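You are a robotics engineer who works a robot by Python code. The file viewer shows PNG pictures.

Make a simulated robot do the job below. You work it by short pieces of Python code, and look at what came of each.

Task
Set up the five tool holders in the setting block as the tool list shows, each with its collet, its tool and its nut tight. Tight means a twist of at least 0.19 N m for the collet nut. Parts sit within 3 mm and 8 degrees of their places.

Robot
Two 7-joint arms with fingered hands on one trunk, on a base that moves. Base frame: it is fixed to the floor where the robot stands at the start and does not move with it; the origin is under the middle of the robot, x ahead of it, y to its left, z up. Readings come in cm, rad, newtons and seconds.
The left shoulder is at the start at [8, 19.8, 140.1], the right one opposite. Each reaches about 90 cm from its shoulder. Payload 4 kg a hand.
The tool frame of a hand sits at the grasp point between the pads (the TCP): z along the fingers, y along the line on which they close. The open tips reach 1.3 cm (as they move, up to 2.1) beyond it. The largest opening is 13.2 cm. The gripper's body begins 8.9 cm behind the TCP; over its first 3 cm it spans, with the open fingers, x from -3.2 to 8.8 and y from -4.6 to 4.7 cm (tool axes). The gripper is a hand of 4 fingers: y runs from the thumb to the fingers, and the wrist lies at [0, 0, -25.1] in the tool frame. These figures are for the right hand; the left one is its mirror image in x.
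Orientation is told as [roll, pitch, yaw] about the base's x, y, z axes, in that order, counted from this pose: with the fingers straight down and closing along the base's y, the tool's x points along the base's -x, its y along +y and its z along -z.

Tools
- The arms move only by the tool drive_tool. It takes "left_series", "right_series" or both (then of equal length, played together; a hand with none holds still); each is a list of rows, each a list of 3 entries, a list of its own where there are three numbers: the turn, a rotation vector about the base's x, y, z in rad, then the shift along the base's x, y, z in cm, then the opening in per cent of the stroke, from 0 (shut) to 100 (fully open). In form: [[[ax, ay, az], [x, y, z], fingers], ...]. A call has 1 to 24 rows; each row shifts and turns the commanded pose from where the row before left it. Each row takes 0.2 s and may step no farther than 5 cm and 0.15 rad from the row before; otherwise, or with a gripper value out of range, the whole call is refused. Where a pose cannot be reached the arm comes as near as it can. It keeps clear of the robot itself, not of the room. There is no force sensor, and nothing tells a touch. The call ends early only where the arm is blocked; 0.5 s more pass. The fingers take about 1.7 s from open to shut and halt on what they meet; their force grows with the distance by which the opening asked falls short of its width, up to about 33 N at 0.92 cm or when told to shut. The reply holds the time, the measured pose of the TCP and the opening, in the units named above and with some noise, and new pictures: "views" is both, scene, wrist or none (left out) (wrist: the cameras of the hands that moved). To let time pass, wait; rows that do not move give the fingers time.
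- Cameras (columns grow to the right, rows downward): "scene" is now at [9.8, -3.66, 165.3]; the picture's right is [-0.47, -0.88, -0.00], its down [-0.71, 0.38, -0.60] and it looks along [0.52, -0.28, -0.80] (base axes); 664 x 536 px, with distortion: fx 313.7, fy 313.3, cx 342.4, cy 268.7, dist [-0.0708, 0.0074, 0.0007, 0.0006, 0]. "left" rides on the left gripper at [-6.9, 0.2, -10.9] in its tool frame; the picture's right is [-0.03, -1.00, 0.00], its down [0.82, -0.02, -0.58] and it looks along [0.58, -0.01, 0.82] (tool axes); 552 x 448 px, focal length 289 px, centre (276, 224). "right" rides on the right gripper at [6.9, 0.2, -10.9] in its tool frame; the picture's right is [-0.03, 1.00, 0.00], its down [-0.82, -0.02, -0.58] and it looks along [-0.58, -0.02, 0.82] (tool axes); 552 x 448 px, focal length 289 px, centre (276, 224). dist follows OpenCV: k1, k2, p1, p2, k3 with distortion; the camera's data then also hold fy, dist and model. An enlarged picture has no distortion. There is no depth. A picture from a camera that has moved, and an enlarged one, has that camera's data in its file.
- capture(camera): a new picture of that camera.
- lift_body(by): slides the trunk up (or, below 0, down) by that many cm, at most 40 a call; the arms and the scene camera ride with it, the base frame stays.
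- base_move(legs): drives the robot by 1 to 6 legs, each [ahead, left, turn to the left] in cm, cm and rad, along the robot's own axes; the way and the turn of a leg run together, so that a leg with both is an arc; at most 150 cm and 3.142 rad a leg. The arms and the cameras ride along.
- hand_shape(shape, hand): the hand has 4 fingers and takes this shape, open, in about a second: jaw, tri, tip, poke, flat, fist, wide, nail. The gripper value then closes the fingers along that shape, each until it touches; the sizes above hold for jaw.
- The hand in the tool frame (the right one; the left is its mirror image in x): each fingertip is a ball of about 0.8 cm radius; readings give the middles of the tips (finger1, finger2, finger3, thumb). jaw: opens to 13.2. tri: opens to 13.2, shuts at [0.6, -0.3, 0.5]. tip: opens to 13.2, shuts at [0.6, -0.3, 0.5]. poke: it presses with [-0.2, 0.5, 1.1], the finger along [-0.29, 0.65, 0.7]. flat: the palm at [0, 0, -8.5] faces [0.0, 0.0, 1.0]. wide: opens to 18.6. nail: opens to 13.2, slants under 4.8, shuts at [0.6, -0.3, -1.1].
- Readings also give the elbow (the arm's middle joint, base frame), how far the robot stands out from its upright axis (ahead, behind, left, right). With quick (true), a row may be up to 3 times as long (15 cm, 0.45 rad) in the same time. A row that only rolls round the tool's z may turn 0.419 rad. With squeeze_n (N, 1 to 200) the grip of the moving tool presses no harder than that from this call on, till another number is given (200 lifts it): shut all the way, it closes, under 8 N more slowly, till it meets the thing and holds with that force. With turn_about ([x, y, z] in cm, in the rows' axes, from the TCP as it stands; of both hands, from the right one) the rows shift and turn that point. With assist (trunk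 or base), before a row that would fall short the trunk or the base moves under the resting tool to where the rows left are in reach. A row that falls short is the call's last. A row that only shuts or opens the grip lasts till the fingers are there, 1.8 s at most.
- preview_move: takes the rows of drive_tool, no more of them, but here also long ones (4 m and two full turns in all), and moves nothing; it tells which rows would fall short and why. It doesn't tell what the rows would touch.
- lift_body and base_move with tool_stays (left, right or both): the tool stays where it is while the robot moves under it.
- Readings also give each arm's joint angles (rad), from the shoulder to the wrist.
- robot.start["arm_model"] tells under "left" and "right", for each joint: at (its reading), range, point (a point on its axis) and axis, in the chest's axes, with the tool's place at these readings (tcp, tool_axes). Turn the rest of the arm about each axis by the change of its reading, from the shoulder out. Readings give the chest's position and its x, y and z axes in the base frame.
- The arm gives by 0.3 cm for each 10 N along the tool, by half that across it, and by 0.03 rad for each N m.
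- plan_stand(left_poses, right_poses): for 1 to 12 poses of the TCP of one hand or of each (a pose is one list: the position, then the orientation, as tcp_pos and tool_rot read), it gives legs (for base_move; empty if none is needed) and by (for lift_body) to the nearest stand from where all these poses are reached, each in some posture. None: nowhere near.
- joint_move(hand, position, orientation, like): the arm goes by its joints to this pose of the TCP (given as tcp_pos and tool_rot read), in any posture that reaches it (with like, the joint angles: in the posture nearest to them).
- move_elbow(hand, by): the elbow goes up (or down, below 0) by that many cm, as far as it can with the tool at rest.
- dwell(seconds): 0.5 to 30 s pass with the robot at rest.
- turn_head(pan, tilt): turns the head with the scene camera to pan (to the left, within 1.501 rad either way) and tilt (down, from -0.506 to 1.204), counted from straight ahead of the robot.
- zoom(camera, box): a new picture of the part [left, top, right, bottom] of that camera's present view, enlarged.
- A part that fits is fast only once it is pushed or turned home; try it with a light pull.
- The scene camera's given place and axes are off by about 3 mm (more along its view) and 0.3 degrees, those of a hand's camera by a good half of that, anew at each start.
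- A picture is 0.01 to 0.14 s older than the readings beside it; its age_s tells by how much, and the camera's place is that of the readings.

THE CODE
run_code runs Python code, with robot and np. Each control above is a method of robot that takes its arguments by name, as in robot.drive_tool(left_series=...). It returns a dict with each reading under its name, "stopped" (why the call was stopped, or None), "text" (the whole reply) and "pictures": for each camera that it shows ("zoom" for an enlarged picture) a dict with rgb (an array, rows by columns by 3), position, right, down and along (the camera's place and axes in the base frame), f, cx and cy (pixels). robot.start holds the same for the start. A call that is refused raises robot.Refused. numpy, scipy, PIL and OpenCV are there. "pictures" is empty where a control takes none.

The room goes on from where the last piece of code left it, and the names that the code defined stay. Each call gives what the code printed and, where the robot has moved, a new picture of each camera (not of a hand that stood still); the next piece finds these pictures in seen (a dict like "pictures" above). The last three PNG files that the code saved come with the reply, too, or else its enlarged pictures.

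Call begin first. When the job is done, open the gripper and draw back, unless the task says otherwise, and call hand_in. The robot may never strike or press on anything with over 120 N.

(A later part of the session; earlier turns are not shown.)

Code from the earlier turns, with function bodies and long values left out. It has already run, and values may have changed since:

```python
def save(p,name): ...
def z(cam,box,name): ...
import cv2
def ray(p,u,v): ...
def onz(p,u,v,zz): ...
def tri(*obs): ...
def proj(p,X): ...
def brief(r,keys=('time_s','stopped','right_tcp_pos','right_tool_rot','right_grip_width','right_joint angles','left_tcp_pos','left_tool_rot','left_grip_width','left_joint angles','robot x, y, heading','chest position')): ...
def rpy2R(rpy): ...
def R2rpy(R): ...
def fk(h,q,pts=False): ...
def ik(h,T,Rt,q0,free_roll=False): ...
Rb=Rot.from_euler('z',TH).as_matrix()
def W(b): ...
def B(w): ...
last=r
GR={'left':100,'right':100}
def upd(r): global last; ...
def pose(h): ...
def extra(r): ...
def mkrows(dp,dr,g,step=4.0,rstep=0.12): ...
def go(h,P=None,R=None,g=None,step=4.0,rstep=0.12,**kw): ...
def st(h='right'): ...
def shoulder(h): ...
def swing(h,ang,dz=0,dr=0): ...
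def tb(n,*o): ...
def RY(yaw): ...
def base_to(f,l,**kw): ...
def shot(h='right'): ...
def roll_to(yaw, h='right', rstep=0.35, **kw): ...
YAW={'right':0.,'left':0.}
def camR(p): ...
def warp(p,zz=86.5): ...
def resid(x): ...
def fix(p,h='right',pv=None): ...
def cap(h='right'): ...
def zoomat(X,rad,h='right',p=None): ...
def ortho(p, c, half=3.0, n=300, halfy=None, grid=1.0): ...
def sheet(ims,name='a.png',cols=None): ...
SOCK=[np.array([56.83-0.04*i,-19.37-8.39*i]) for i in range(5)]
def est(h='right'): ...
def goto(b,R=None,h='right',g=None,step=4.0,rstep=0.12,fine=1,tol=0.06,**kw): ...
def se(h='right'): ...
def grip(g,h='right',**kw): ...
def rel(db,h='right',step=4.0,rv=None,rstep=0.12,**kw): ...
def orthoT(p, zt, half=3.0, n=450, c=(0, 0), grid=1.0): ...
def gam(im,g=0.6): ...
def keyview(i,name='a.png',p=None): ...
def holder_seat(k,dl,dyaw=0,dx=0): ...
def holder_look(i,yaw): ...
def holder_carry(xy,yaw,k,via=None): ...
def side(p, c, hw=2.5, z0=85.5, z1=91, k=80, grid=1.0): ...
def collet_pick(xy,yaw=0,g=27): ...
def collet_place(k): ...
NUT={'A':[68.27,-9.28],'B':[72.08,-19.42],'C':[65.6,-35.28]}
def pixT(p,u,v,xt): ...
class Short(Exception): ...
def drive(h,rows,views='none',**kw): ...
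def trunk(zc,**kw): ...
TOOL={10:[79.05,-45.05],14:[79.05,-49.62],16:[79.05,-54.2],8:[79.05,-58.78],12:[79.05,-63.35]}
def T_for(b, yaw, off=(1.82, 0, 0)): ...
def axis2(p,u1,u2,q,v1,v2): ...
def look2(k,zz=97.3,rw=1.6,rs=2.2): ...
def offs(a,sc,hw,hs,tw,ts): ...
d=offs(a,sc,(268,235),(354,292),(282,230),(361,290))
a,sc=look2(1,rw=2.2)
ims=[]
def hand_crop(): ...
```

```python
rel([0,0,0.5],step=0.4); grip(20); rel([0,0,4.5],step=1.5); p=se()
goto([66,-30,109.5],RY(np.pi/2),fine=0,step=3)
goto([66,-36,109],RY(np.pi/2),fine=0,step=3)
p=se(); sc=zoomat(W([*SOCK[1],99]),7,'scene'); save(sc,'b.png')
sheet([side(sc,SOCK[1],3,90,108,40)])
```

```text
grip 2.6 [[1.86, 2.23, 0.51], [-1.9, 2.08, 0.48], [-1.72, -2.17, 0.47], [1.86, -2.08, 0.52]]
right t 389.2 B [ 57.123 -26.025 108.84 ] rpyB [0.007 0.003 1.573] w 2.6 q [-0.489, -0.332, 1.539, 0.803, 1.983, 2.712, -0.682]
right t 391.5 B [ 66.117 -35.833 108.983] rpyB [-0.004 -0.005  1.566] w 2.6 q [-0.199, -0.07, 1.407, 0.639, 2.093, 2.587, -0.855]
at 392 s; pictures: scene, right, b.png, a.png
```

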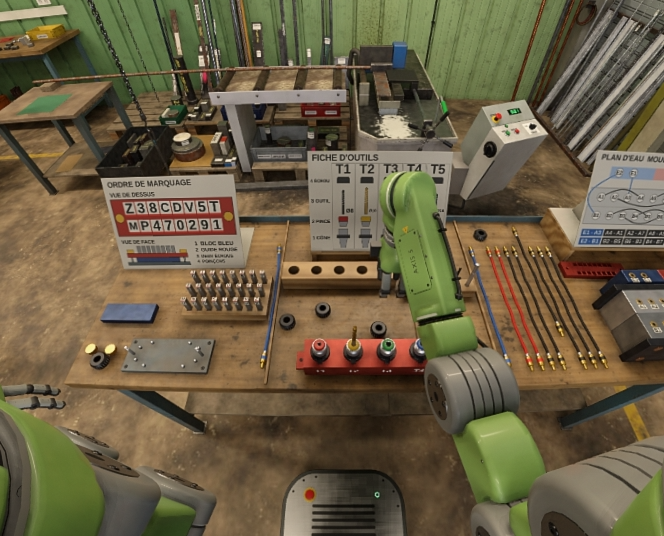

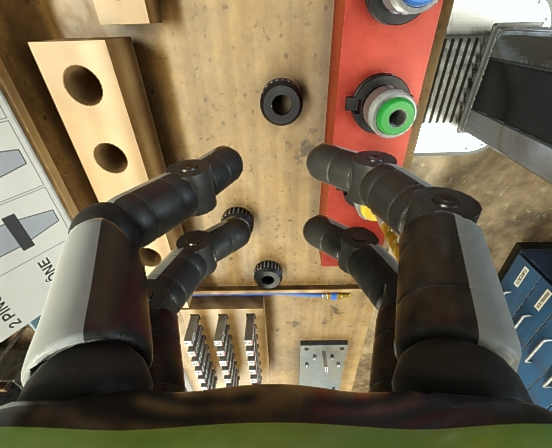

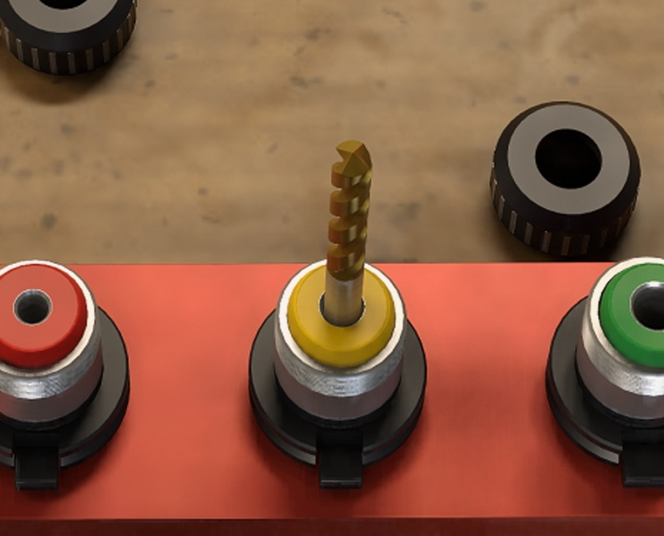

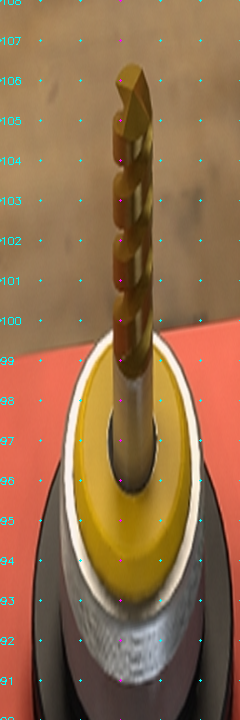

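```python
TOP={10:99.05,14:95.6,16:96.6,8:98.0,12:99.6}
TALL={1:105.9}
def armpts(h='right',q=None):
    c=np.array(last['chest position']); A=np.array(last['chest axes']).T
    T,R,P=fk(h,last[h+'_joint angles'] if q is None else q,True); return np.array([B(c+A@x) for x in P])
def clear(h='right',q=None):
    P=armpts(h,q); out={}
    for k,zt in TALL.items():
        X=np.array([*SOCK[k],zt]); ds=[]
        for a_,b_ in ((P[2],P[3]),(P[3],P[5])):
            t=np.clip((X-a_)@(b_-a_)/((b_-a_)@(b_-a_)),0,1); ds.append(np.linalg.norm(a_+t*(b_-a_)-X))
        out[k+1]=round(float(min(ds)),1)
    return out,P[3].round(1)
def tool_pick(dia,yaw=np.pi/2,depth=1.6,sq=12):
    xy=TOOL[dia]; g=int((dia/10+1.6)/13.2*100)
    goto(T_for([*xy,TOP[dia]+3.5],yaw,(1.82,0.22,0)),RY(yaw),g=g,step=3); p=se(); print(clear())
    a=zoomat(W([*xy,TOP[dia]-1]),3,p=p); a=orthoT(a,p['T'][2]-TOP[dia]+0.2,2,360,c=(1.82,0.22),grid=.5)
    goto(T_for([*xy,TOP[dia]-depth+0.5],yaw,(1.82,0.22,0)),RY(yaw),step=1.5); p=se(); b=hand_crop()
    grip(0,squeeze_n=sq); upd(robot.dwell(seconds=0.5)); c=hand_crop()
    rel([0,0,1.5],step=0.5); p=se(); print(last['right_fingertips']); d=hand_crop()
    sheet([a,b,c,d])
goto([76,-44,104],RY(np.pi/2),fine=0,g=23)
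tool_pick(14)
```

```text
right t 394.3 B [ 79.495 -47.759  99.005] rpyB [-0.003  0.007  1.574] w 2.8 q [0.042, 0.674, 0.506, 0.44, 2.491, 1.972, -0.702]
({2: 27.3}, array([ 48.5, -46. , 126.4]))
right t 396.0 B [ 79.418 -47.809  94.571] rpyB [ 0.003 -0.     1.565] w 2.8 q [0.042, 0.749, 0.333, 0.419, 2.574, 1.815, -0.616]
grip 0.56 [[1.76, 1.39, 0.5], [-1.78, 0.68, 0.63], [-1.77, -0.7, 0.63], [1.78, -1.3, 0.49]]
right t 398.9 B [ 79.352 -47.735  95.942] rpyB [ 0.004 -0.     1.565] w 0.48 q [0.044, 0.717, 0.394, 0.433, 2.546, 1.873, -0.644]
[[1.75, 1.2, 0.59], [-1.77, 0.46, 0.42], [-1.84, -0.54, 0.41], [1.84, -1.26, 0.47]]
at 399 s; pictures: scene, right, a.png
```

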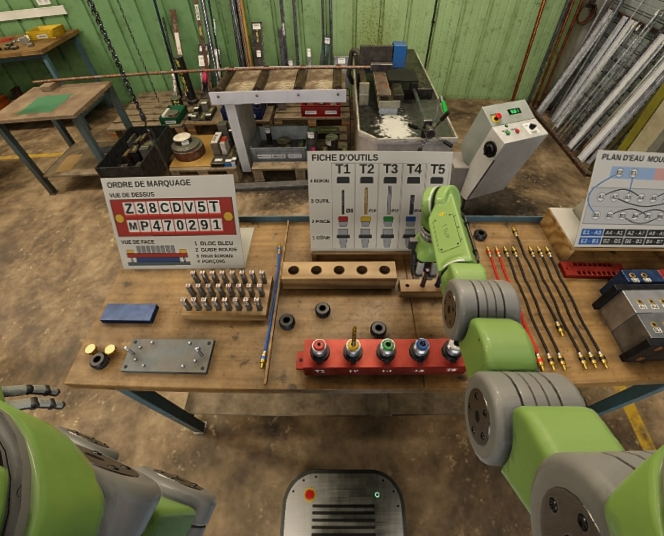

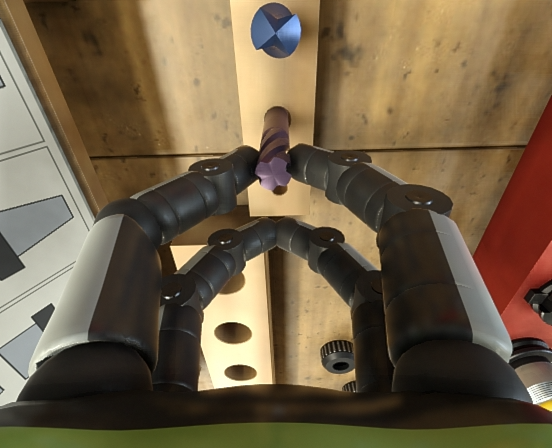

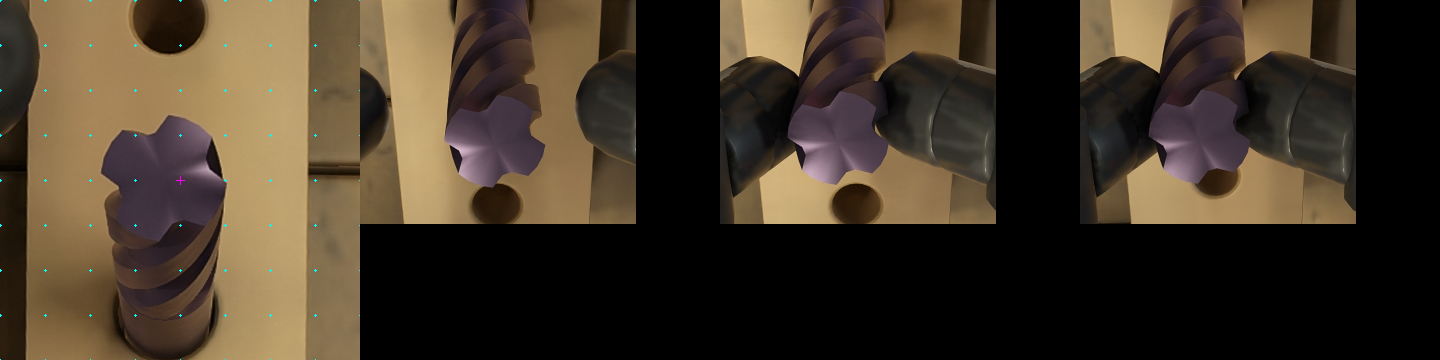

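```python
def tool_over(k,dia,basel,basef=13,yoff=0.1):
    L=TOP[dia]-86.75-1.1   # tool bottom below the TCP
    rel([0,0,3],step=0.6); t,_,_=est(); rel([0,0,98.6+L-t[2]],step=2)
    t,_,_=est(); b=B(t); goto([69,b[1],98.6+L],RY(np.pi/2),fine=0,step=2.5)
    if basel is not None: base_to(basef,basel)
    OFF=np.array([1.8,yoff,L])
    T=T_for([*SOCK[k],98.3],np.pi/2,OFF)
    goto([67,T[1],T[2]+.2],RY(np.pi/2),fine=0,step=2.5)
    goto(T,RY(np.pi/2),step=2); p=se(); print(clear())
    return look2(k,rw=1.9)
a,sc=tool_over(3,14,-42,yoff=0)
```

```text
base [ 12.765 -41.926   0.   ] -0.016000000000000014 143.15
right t 410.6 B [ 56.724 -42.644 106.084] rpyB [0.002 0.001 1.571] w 0.47 q [-0.492, -0.305, 1.377, 0.913, 2.053, 2.632, -0.609]
({2: 29.4}, array([ 30.5, -56.2, 122.3]))
at 411 s; pictures: scene, right, left, a.png
```

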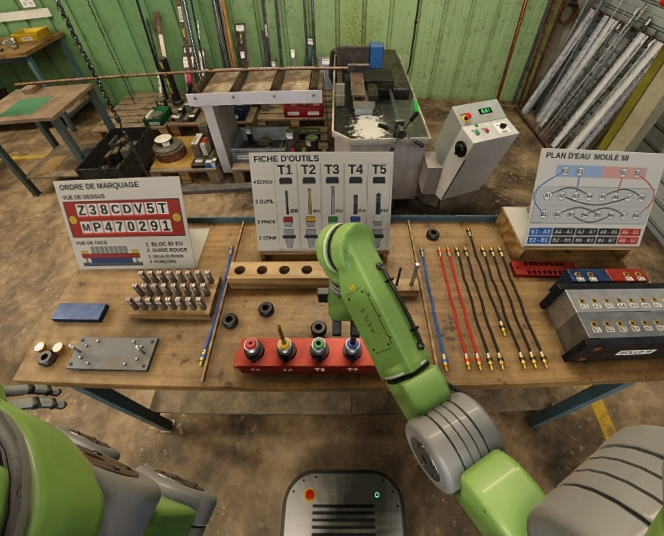

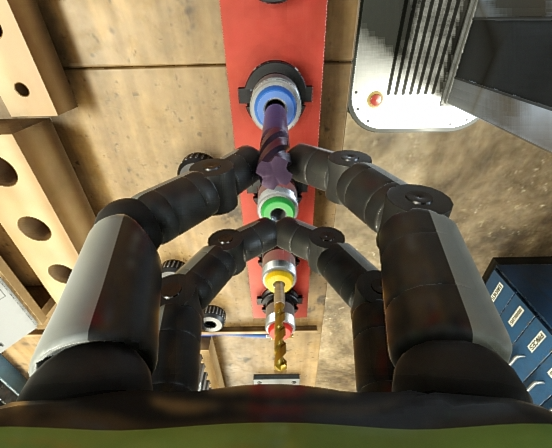

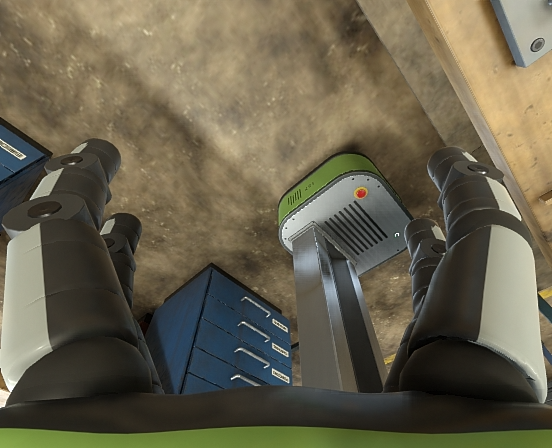

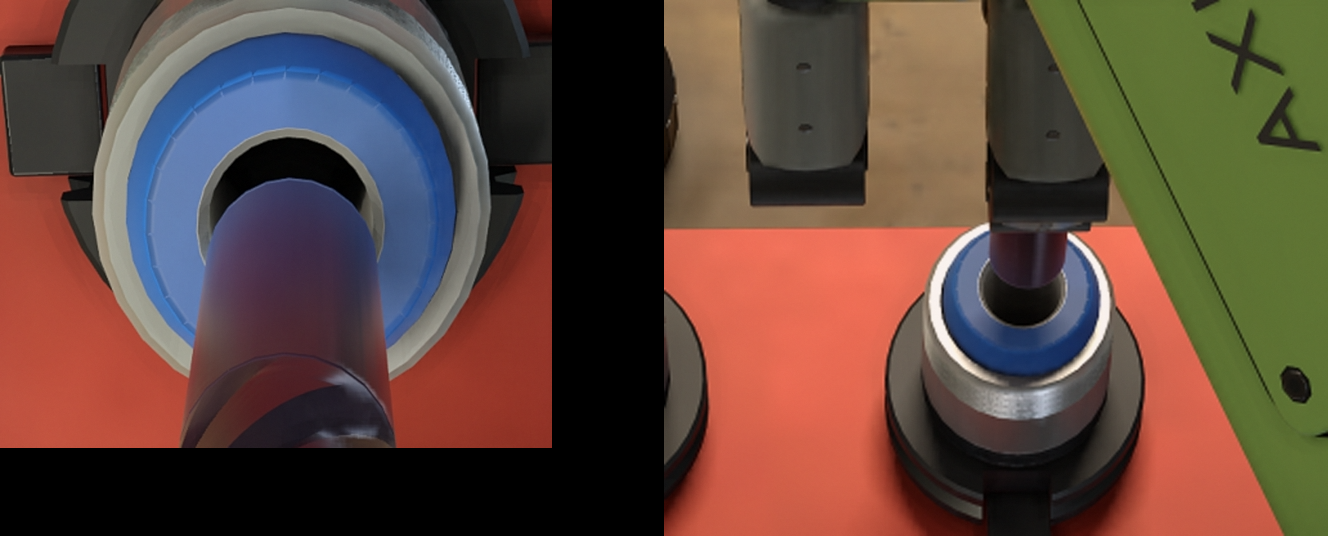

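```python
d=offs(a,sc,(290,223),(358,288),(291,264),(364,257))
rel([-d[0],-d[1]*0.8,-(d[2]-0.3)],step=0.5); p=se()
a,sc=look2(3,rw=1.9)
```

```text
hole [ 56.58  -44.748  97.288] [0.17 0.17] tool-hole [-0.027 -0.049  1.405] [0.197 0.197]
right t 411.4 B [ 56.726 -42.542 104.91 ] rpyB [0.003 0.002 1.57 ] w 0.47 q [-0.494, -0.293, 1.325, 0.939, 2.08, 2.599, -0.579]
at 411 s; pictures: scene, right, a.png
```

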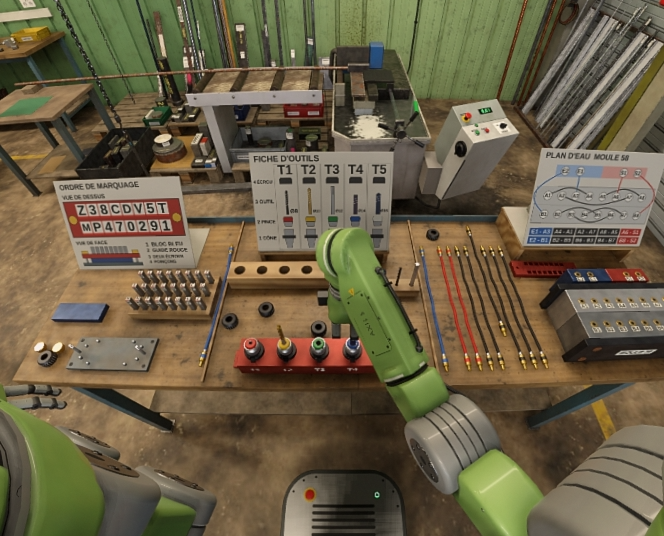

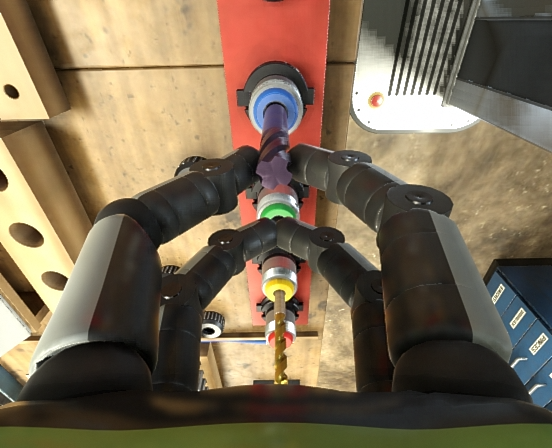

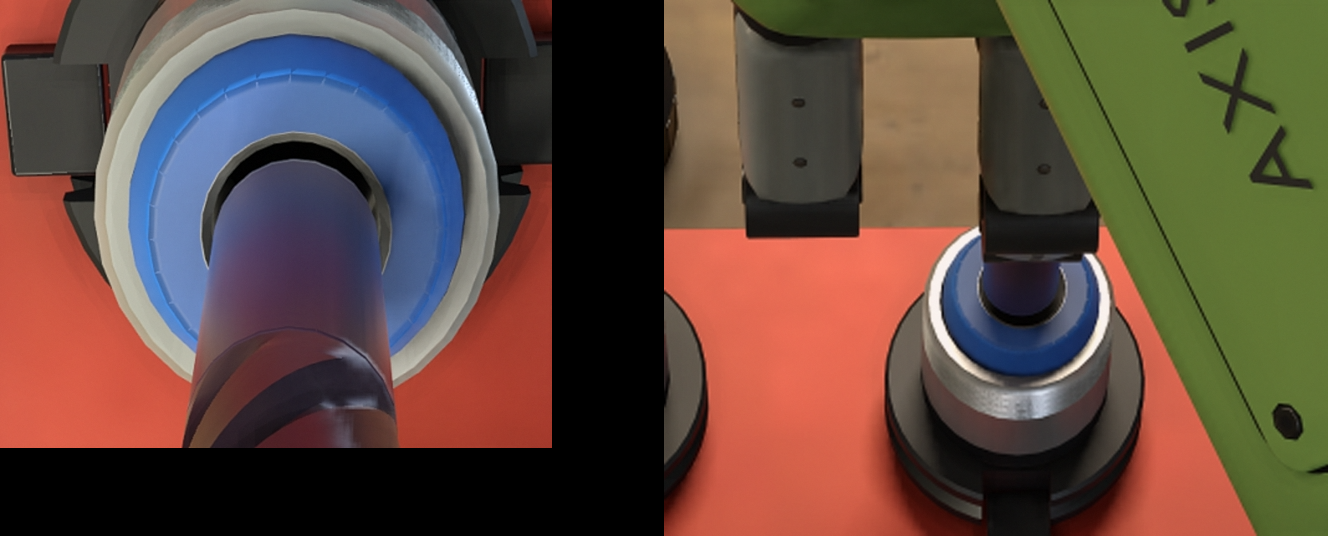

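```python
def tool_down(k,steps=(1.2,1.2,0.8,0.4)):
    ims=[hand_crop()]; t0,_,_=est(); tot=0
    for dz in steps:
        rel([0,0,-dz],step=0.35); tot+=dz; t,_,_=est(); ims.append(hand_crop()); lag=t[2]-(t0[2]-tot); print(round(tot,2),B(t),'lag',round(lag,2))
        if lag>0.4: break
    sheet(ims,'b.png'); look2(k,rw=2.2)
tool_down(3)
```

```text
1.2 [ 56.84  -42.692 103.788] lag 0.08
2.4 [ 56.654 -42.572 102.599] lag 0.09
3.2 [ 56.771 -42.675 101.678] lag -0.03
3.6 [ 56.696 -42.657 101.326] lag 0.02
at 416 s; pictures: scene, right, b.png, a.png
```

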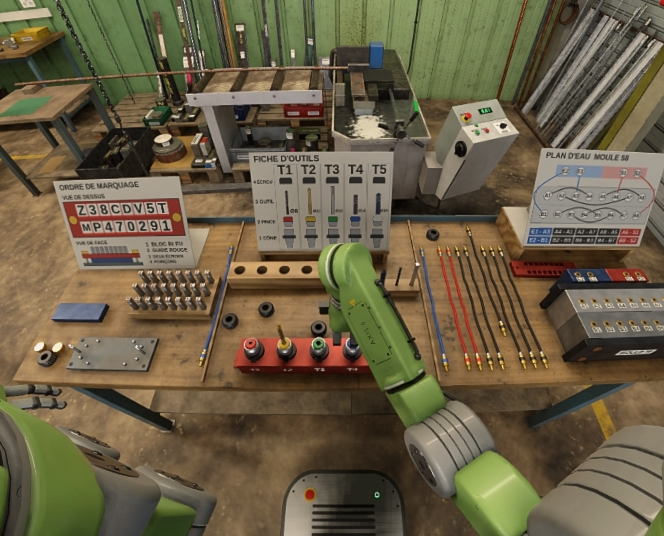

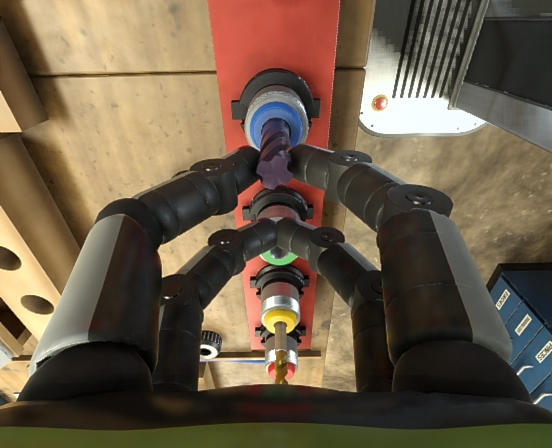

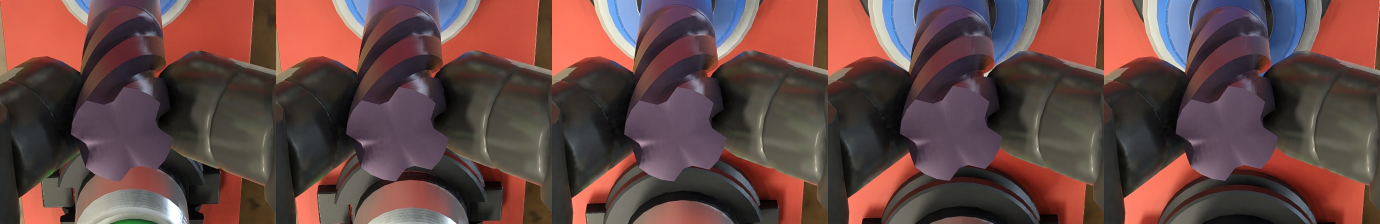

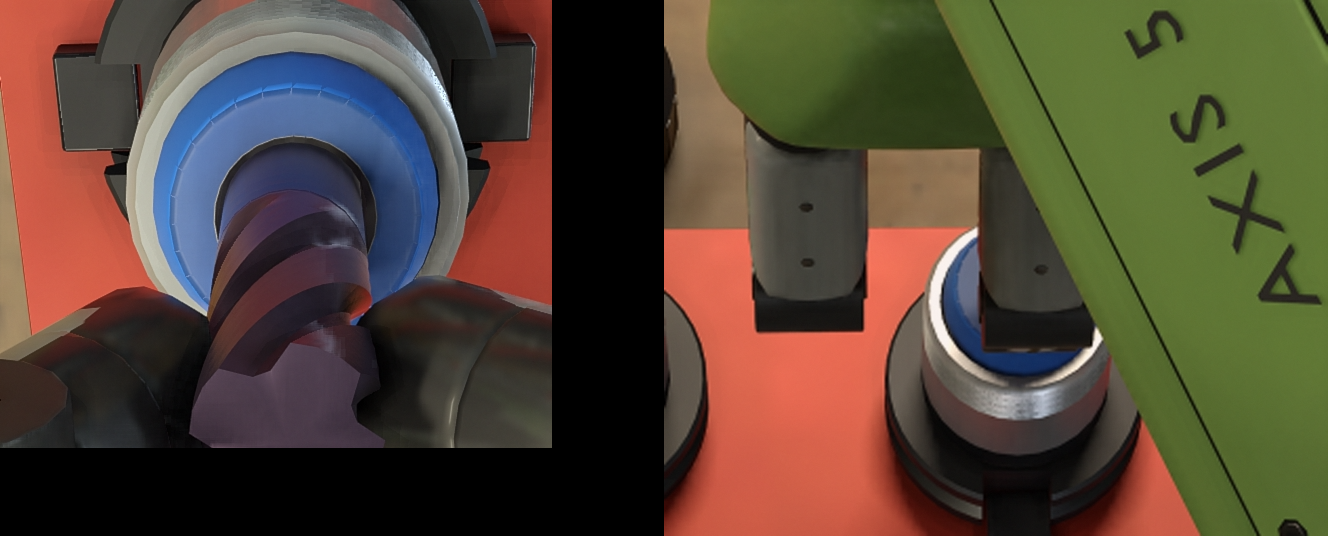

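```python
t0,_,_=est(); i0=hand_crop(); rel([0,0,-0.5],step=0.25); t,_,_=est(); print('lag',t[2]-(t0[2]-0.5)); i1=hand_crop()
rel([0,0,0.3]); i2=hand_crop(); grip(23); i3=hand_crop(); sheet([i0,i1,i2,i3],'b.png')
rel([0,0,5],step=1.5); p=se()
```

```text
lag 0.4425956577037766
grip 3.09 [[1.89, 2.3, 0.52], [-1.78, 2.27, 0.44], [-1.8, -2.29, 0.51], [1.79, -2.26, 0.53]]
right t 420.2 B [ 56.823 -42.687 106.322] rpyB [0.002 0.    1.57 ] w 3.09 q [-0.494, -0.297, 1.375, 0.913, 2.04, 2.646, -0.62]
at 420 s; pictures: scene, right, b.png
```

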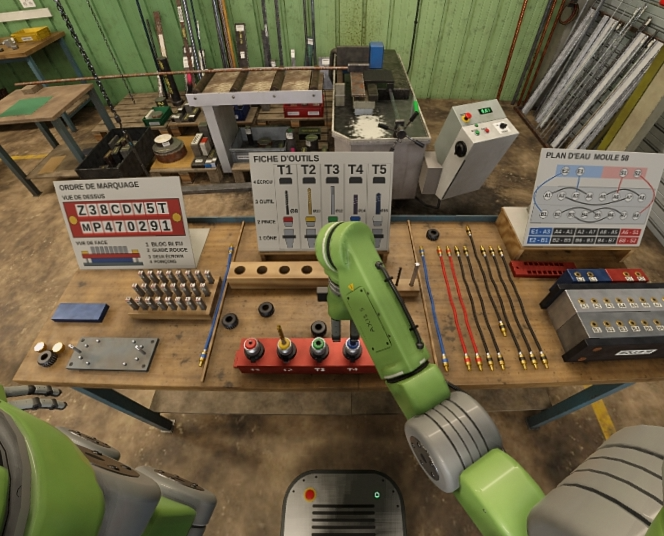

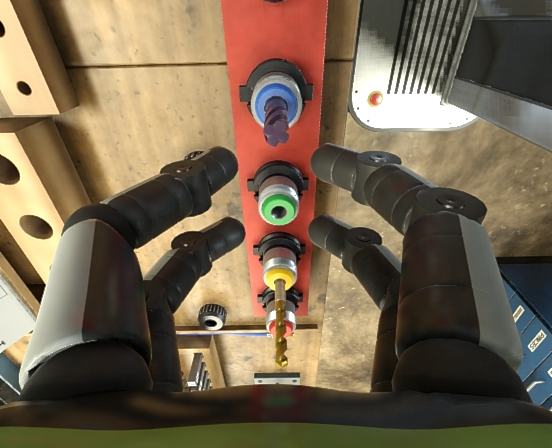

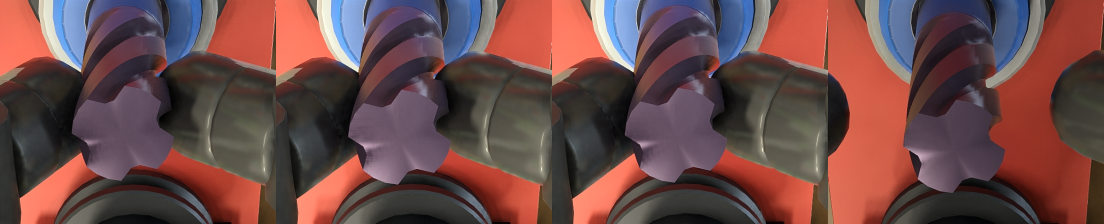

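```python
TALL[3]=102.4
goto([68,-40,106],RY(np.pi/2),fine=0,g=40)
goto([68,-36,104],RY(2.4),fine=0); goto([*NUT['C'],98],RY(np.pi),fine=0); goto([*NUT['C'],92],RY(np.pi)); p=se(); print(clear())
q=zoomat(W([*NUT['C'],87.5]),3.5,p=p); a=orthoT(q,p['T'][2]-88.4)
sc=zoomat(W([*NUT['A'],87.3]),3.5,'scene')
sheet([a,side(sc,NUT['A'],3,83.5,91,60)])
```

```text
right t 428.2 B [ 65.653 -35.337  92.043] rpyB [-0.002  0.003 -3.135] w 5.27 q [-0.538, 0.309, 0.721, 0.552, 2.524, 1.918, -1.672]
({2: 15.9, 4: 16.4}, array([ 38.8, -50.7, 120.5]))
at 428 s; pictures: scene, right, a.png
```

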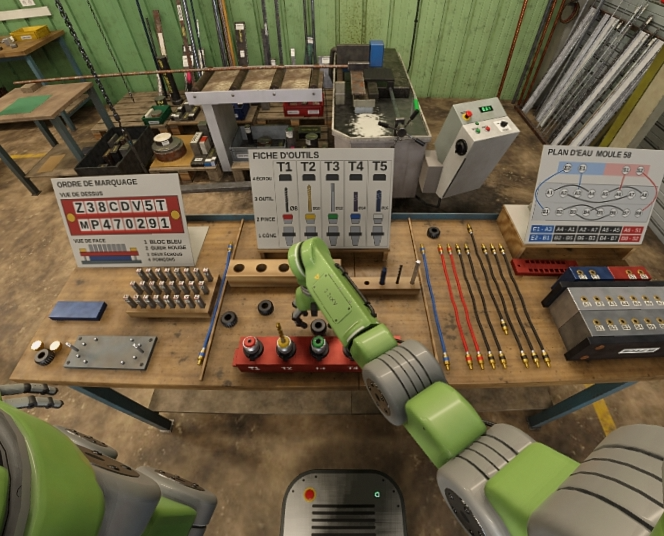

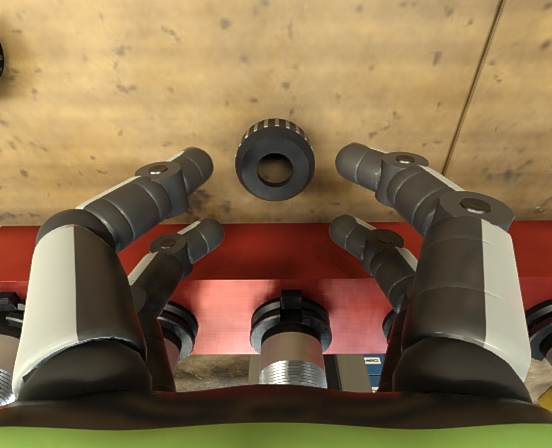

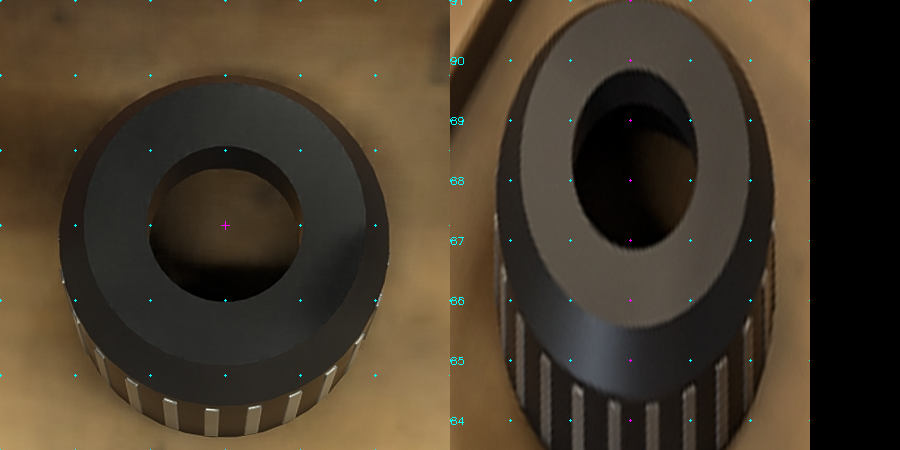

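```python
goto([*NUT['C'],88.05],RY(np.pi),step=1.2); p=se(); print(clear())
grip(0,squeeze_n=15); upd(robot.dwell(seconds=0.5))
rel([0,0,2.4],step=0.8); p=se(); q=zoomat(p['T'],3.5,p=p); a=orthoT(q,-0.35)
rel([1.5,0,16],step=2.5)
goto([66,SOCK[3][1],106],RY(np.pi),fine=0,step=3)
goto([*SOCK[3],105.5],RY(np.pi),step=3); p=se(); print(last['right_fingertips'])
q=zoomat(p['T'],3.5,p=p); sheet([a,orthoT(q,-0.35),ortho(q,[*SOCK[3],102.35],3,450)])
sc=zoomat(W([*SOCK[3],102]),5,'scene'); save(sc,'b.png')
```

```text
right t 430.1 B [ 65.668 -35.321  87.883] rpyB [0.    0.001 3.139] w 5.27 q [-0.539, 0.384, 0.571, 0.52, 2.592, 1.773, -1.592]
({2: 13.4, 4: 13.6}, array([ 39.4, -50.3, 119.7]))
grip 2.69 [[1.84, 2.08, 0.53], [-1.81, 2.01, 0.52], [-1.78, -2.07, 0.54], [1.91, -2.04, 0.5]]
right t 433.2 B [ 65.615 -35.344  90.255] rpyB [-0.001  0.003  3.138] w 2.69 q [-0.538, 0.339, 0.656, 0.545, 2.55, 1.862, -1.634]
right t 438.4 B [ 56.805 -44.436 105.517] rpyB [ 0.001 -0.001  3.14 ] w 2.68 q [-0.452, -0.396, 1.566, 0.777, 2.128, 2.536, -2.142]
[[1.84, 2.08, 0.53], [-1.81, 2.01, 0.52], [-1.78, -2.07, 0.54], [1.86, -2.0, 0.55]]
at 438 s; pictures: scene, right, a.png, b.png
```

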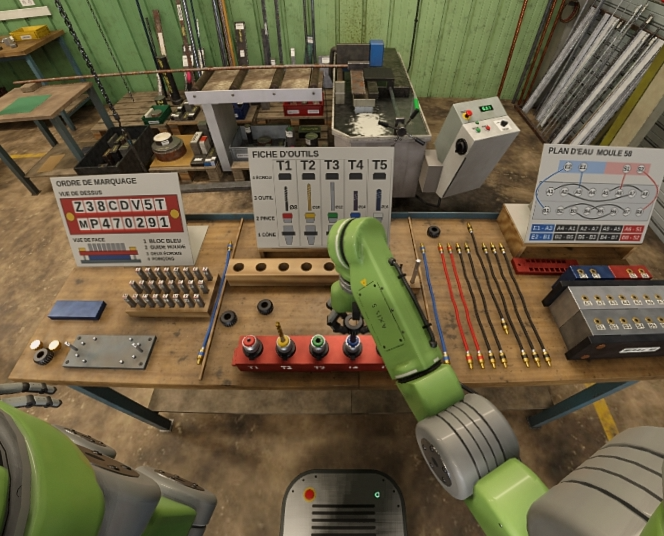

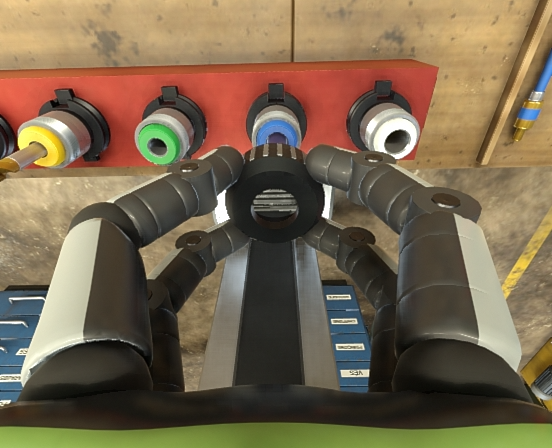

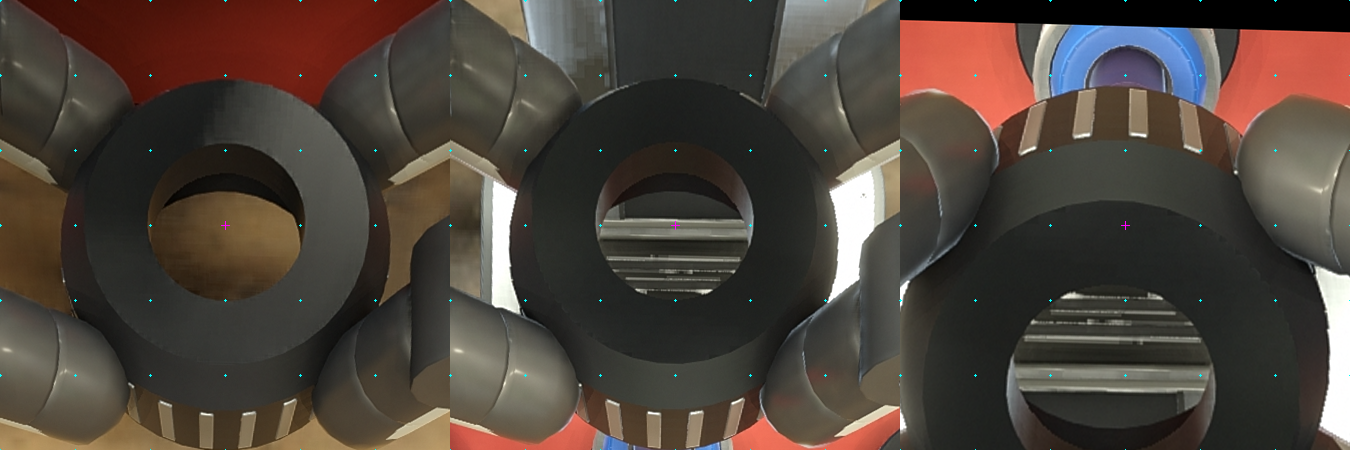

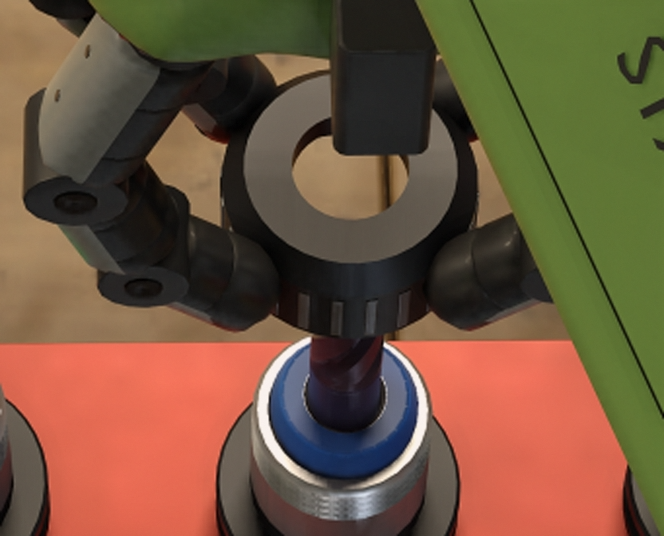

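```python
def nutview(zt=-0.45,n=330):
    p=cap(); q=zoomat(p['T'],3.5,p=p); return gam(orthoT(q,zt,3,n),0.7)
ims=[]
goto([*SOCK[3],101.6],RY(np.pi),step=0.8,fine=0); p=se(); ims.append(nutview())
goto([*SOCK[3],98.8],RY(np.pi),step=0.8); p=se(); ims.append(nutview())
t0,_,_=est(); tot=0
for i in range(8):
    rel([0,0,-0.3],step=0.15); tot+=0.3; t,R,_=est(); lag=t[2]-(t0[2]-tot); print(round(tot,2),B(t),'lag',round(lag,2),R2rpy(Rb.T@R))
    if lag>0.3: break
ims.append(nutview()); sheet(ims)
sc=zoomat(W([*SOCK[3],97]),5,'scene'); save(sc,'b.png')
```

```text
right t 439.9 B [ 56.957 -44.663 101.552] rpyB [ 0.002 -0.001  3.14 ] w 2.68 q [-0.449, -0.386, 1.424, 0.85, 2.217, 2.419, -2.058]
right t 441.9 B [ 56.706 -44.54   98.709] rpyB [-0.006 -0.002 -3.134] w 2.68 q [-0.449, -0.379, 1.33, 0.892, 2.288, 2.328, -2.0]
0.3 [ 56.687 -44.637  98.506] lag 0.1 [-0.006 -0.002 -3.135]
0.6 [ 56.725 -44.549  98.079] lag -0.03 [-0.006 -0.004 -3.135]
0.9 [ 56.675 -44.486  97.857] lag 0.05 [-0.004 -0.002 -3.134]
1.2 [ 56.677 -44.492  97.828] lag 0.32 [-0.004 -0.    -3.134]
at 446 s; pictures: scene, right, a.png, b.png
```

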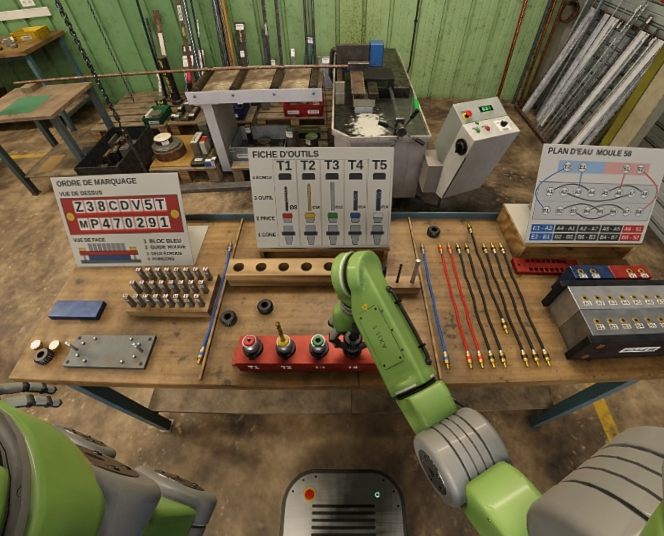

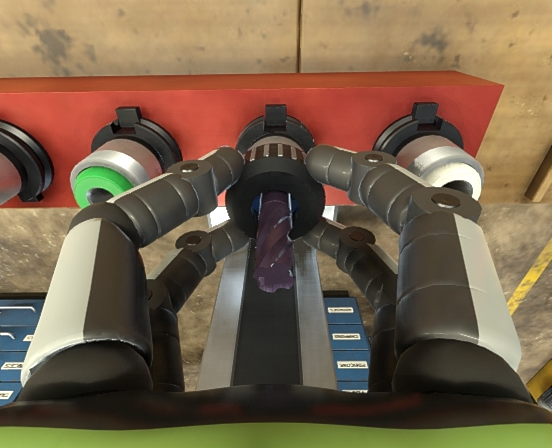

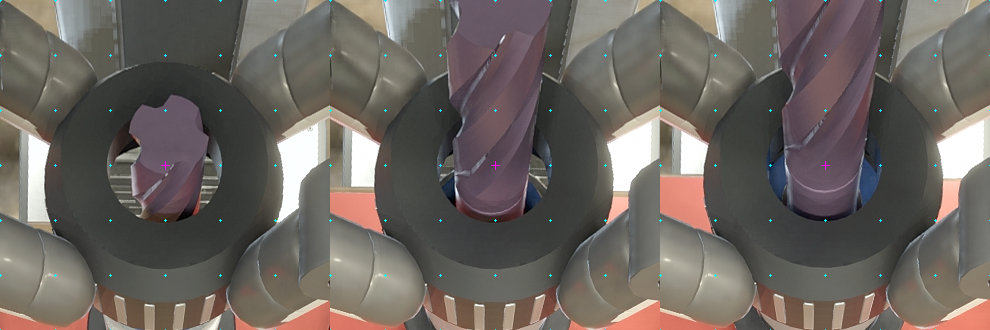

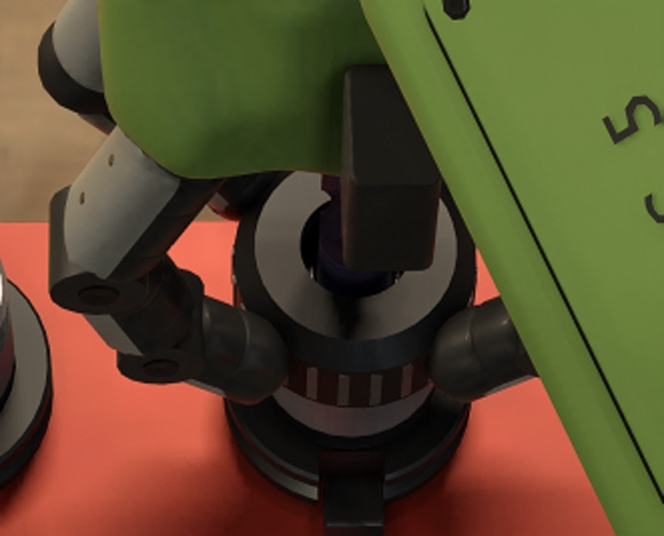

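```python
def yaw_now(ref):
    t,R,p=est(); y=R2rpy(Rb.T@R)[2]; return t,y+2*np.pi*np.round((ref-y)/(2*np.pi)),R
def turn(d,dz=0,h='right',rs=0.14):
    n=int(np.ceil(abs(d)/rs)); r=drive(h,[[[0,0,d/n],[0,0,dz/n],GR[h]]]*n); YAW[h]+=d; return r
_,YAW['right'],_=yaw_now(np.pi)
ims=[nutview(n=240)]
for i in range(6):
    turn(-0.75,-0.02); t,y,R=yaw_now(YAW['right']); print(round(YAW['right'],3),'lag',round(y-YAW['right'],3),B(t),R2rpy(Rb.T@R)[:2],last['right_joint angles'][6],last['right_grip_width']); ims.append(nutview(n=240))
    if y-YAW['right']>0.03: break
sheet(ims)
```

```text
2.399 lag -0.001 [ 56.699 -44.468  97.714] [-0.003  0.002] -1.279 2.71
1.649 lag 0.003 [ 56.738 -44.502  97.803] [-0.001  0.002] -0.597 2.72
0.899 lag 0.002 [ 56.584 -44.549  97.838] [-0.003 -0.001] 0.087 2.72
0.149 lag 0.003 [ 56.707 -44.583  97.724] [-0.007 -0.001] 0.752 2.74
-0.601 lag 0.002 [ 56.669 -44.403  97.732] [-0.007 -0.003] 1.438 2.74
-1.351 lag -0.003 [ 56.682 -44.551  97.695] [-0.003 -0.001] 2.206 2.74
at 456 s; pictures: scene, right, a.png
```

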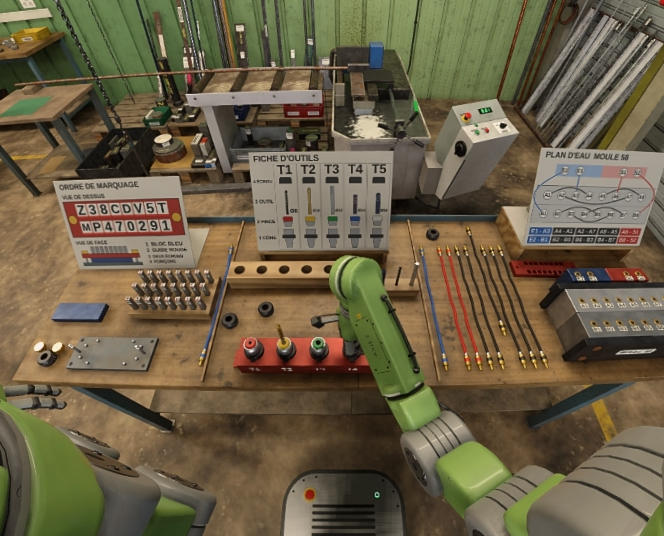

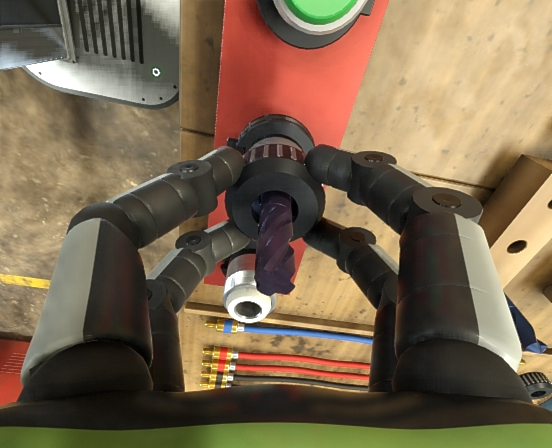

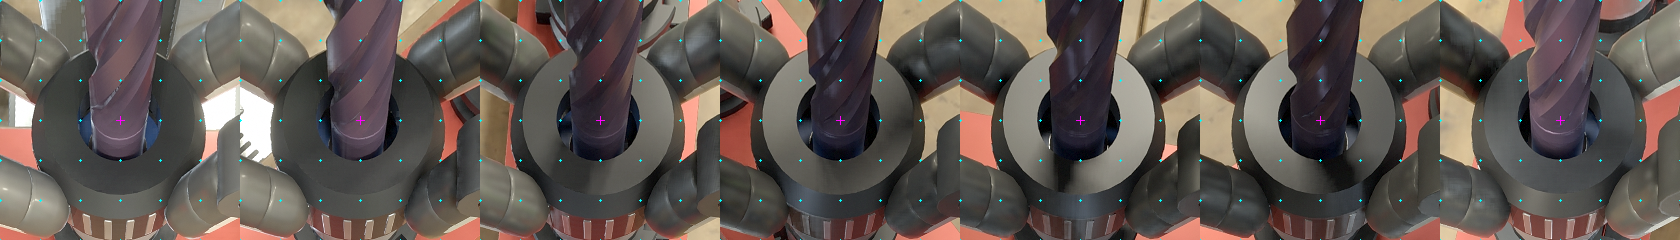

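```python
t0,_,_=est(); rel([0,0,0.7],step=0.2); t,_,_=est(); print('pull: rose',t[2]-t0[2]); i0=nutview(n=240)
rel([0,0,-0.4],step=0.2)
grip(38); p=se(); i1=nutview(n=240)
turn(np.pi+0.3-YAW['right'],rs=0.14); p=se()
goto([*SOCK[3],97.7],RY(YAW['right'])); i2=nutview(n=240)
grip(0,squeeze_n=15); rel([0,0,-0.15])
_,YAW['right'],_=yaw_now(YAW['right'])
ims=[i0,i1,i2,nutview(n=240)]
for i in range(7):
    turn(-0.75,-0.025); t,y,R=yaw_now(YAW['right']); print(round(YAW['right'],3),'lag',round(y-YAW['right'],3),B(t),R2rpy(Rb.T@R)[:2],last['right_joint angles'][6],last['right_grip_width']); ims.append(nutview(n=240))
    if y-YAW['right']>0.012: break
sheet(ims,cols=6)
```

```text
pull: rose 0.3398496200716039
grip 5.13 [[1.81, 3.28, 0.51], [-1.89, 3.36, 0.43], [-1.83, -3.41, 0.4], [1.93, -3.3, 0.53]]
right t 459.3 B [ 56.654 -44.328  97.731] rpyB [-0.004 -0.    -1.354] w 5.13 q [-0.452, -0.005, 0.489, 1.534, 1.977, 2.719, 2.197]
right t 467.2 B [ 56.801 -44.57   97.733] rpyB [-0.004 -0.002 -2.839] w 5.11 q [-0.45, -0.372, 1.293, 0.855, 2.358, 2.22, -2.222]
grip 3.0 [[1.81, 2.07, 0.41], [-1.81, 1.96, 0.38], [-1.77, -2.01, 0.4], [1.91, -2.2, 0.36]]
2.692 lag -0.006 [ 56.651 -44.588  97.662] [-0.005  0.002] -1.503 2.91
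1.942 lag -0.002 [ 56.64  -44.553  97.457] [-0.001 -0.002] -0.789 2.91
1.192 lag -0.002 [ 56.643 -44.452  97.538] [-0.004  0.001] -0.087 2.88
0.442 lag -0.0 [ 56.699 -44.6    97.535] [-0.002 -0.001] 0.602 2.86
-0.308 lag -0.003 [ 56.761 -44.607  97.521] [-0.004 -0.004] 1.293 2.86
-1.058 lag -0.005 [ 56.707 -44.633  97.498] [-0.005 -0.001] 1.979 2.86
-1.808 lag -0.004 [ 56.655 -44.594  97.524] [-0.    -0.001] 2.667 2.86
at 483 s; pictures: scene, right, a.png
```

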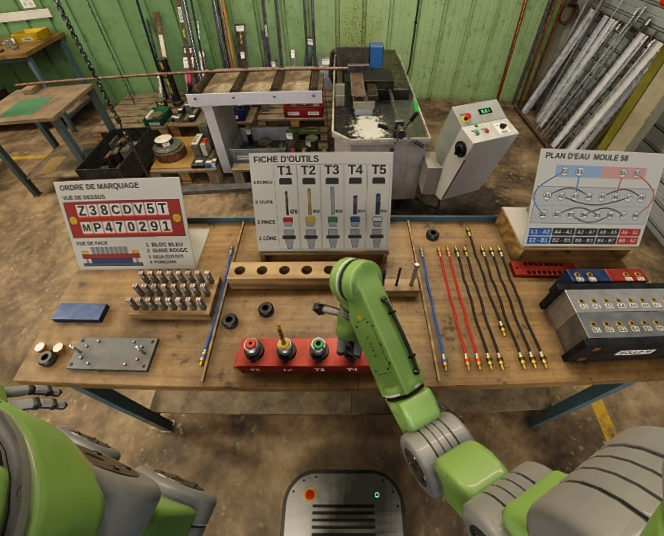

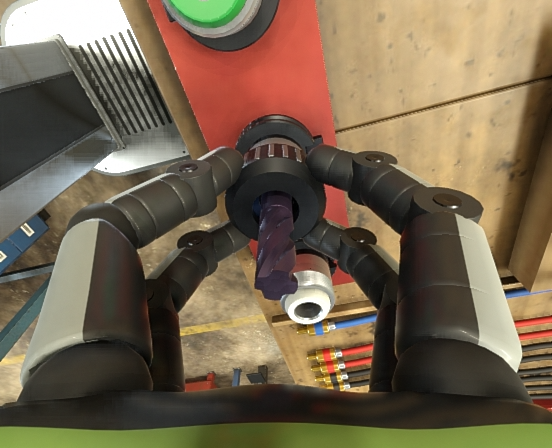

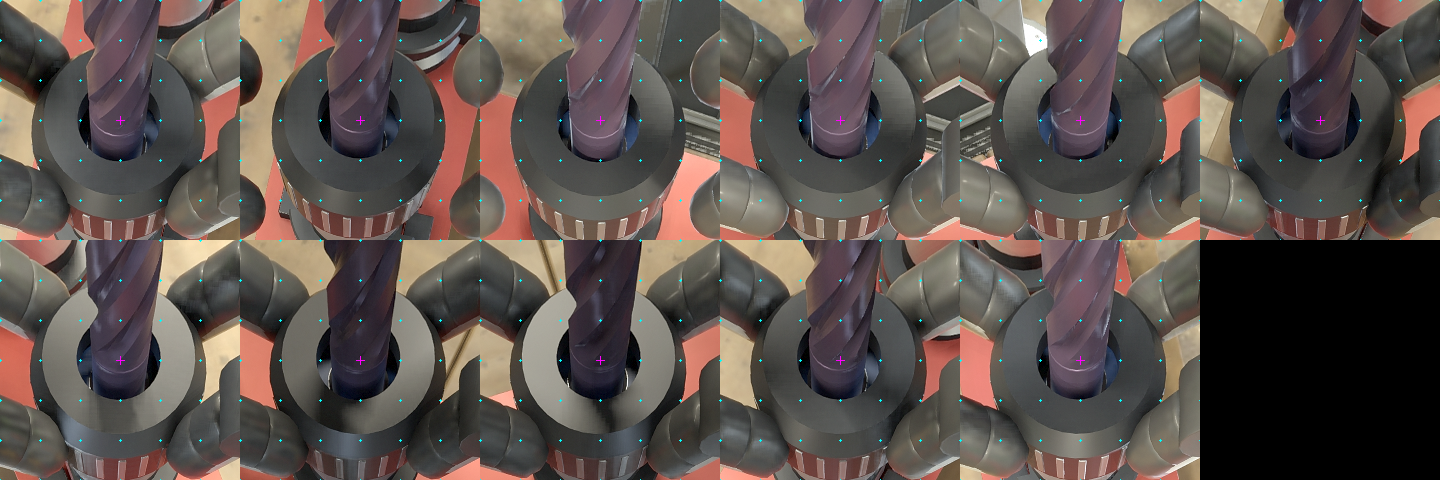

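```python
def knurl(p=None,zt=0.75,r=2.33):
    p=p or cap(); q=zoomat(p['T']+p['Rt']@[2.0,0,zt],1.6,p=p)
    ph=np.linspace(-0.45,0.45,180); zz=np.linspace(zt-.35,zt+.35,20); A,Z=np.meshgrid(ph,zz)
    P=np.stack([r*np.cos(A),r*np.sin(A),Z],-1)@q['Rt'].T+q['T']; uv=proj(q,P).astype(np.float32)
    im=cv2.remap(q['rgb'],uv[...,0],uv[...,1],cv2.INTER_LINEAR); g=im.astype(float).mean((0,2)); g=g-cv2.blur(g[None],(52,1))[0]
    return float(np.angle((g*np.hanning(180)*np.exp(-1j*24*ph)).sum())/24),im
def stroke(k,y0,y1,zc,sq=12,step=0.75,pitch=0.2,push=0.1,gopen=36,lim=0.012,regrip=True):
    if regrip:
        grip(gopen); turn(y0-YAW['right']); goto([*SOCK[k],zc],RY(y0)); YAW['right']=y0
        drive('right',[[[0,0,0],[0,0,0],0]],squeeze_n=sq); rel([0,0,-push])
    _,YAW['right'],_=yaw_now(YAW['right']); log=[]; k0,im=knurl(); ims=[im]; tight=False
    while YAW['right']>y1+1e-3:
        d=max(-step,y1-YAW['right']); turn(d,d/2/np.pi*pitch); t,y,R=yaw_now(YAW['right']); kn,im=knurl(); ims.append(im)
        sl=(kn-k0+np.pi/24)%(np.pi/12)-np.pi/24
        log.append((round(YAW['right'],2),round(y-YAW['right'],3),round(sl,3),round(t[2],2)))
        if y-YAW['right']>lim or abs(sl)>0.06: tight=True; break
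    print([tuple(map(float,l)) for l in log],last['right_grip_width']); return tight,float(np.mean([l[3] for l in log[-2:]])),np.vstack(ims)
zc=97.5; S_=[]
for n in range(3):
    tight,zc,im=stroke(3,3.44,-1.8,zc); S_.append(im)
    if tight: break
sheet(S_+[nutview(n=240)])
```

```text
grip 4.76 [[1.82, 3.23, 0.53], [-1.82, 3.21, 0.51], [-1.78, -3.22, 0.5], [1.86, -3.09, 0.56]]
[(2.69, 0.0, 0.014, 97.27), (1.94, 0.003, 0.006, 97.33), (1.19, -0.002, -0.0, 97.25), (0.44, 0.0, -0.008, 97.29), (-0.31, -0.002, 0.005, 97.3), (-1.06, -0.003, 0.004, 97.31), (-1.8, -0.003, 0.01, 97.32)] 2.75
grip 4.73 [[1.88, 3.16, 0.62], [-1.78, 3.17, 0.54], [-1.8, -3.21, 0.51], [1.82, -3.17, 0.49]]
[(2.69, 0.001, 0.002, 97.37), (1.94, 0.005, 0.006, 97.32), (1.19, -0.0, 0.012, 97.25), (0.44, 0.001, 0.022, 97.16), (-0.31, 0.004, 0.035, 97.2), (-1.06, -0.0, 0.029, 97.2), (-1.8, 0.005, 0.019, 97.18)] 2.82
grip 4.77 [[1.83, 3.19, 0.57], [-1.72, 3.24, 0.53], [-1.86, -3.17, 0.49], [1.91, -3.1, 0.5]]
[(2.69, 0.0, 0.01, 97.19), (1.94, 0.002, 0.011, 97.21), (1.19, 0.002, 0.013, 97.23), (0.44, -0.001, 0.02, 97.06), (-0.31, -0.002, 0.033, 97.12), (-1.06, 0.001, 0.03, 97.09), (-1.8, 0.001, 0.022, 97.06)] 2.75
at 557 s; pictures: scene, right, a.png
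```

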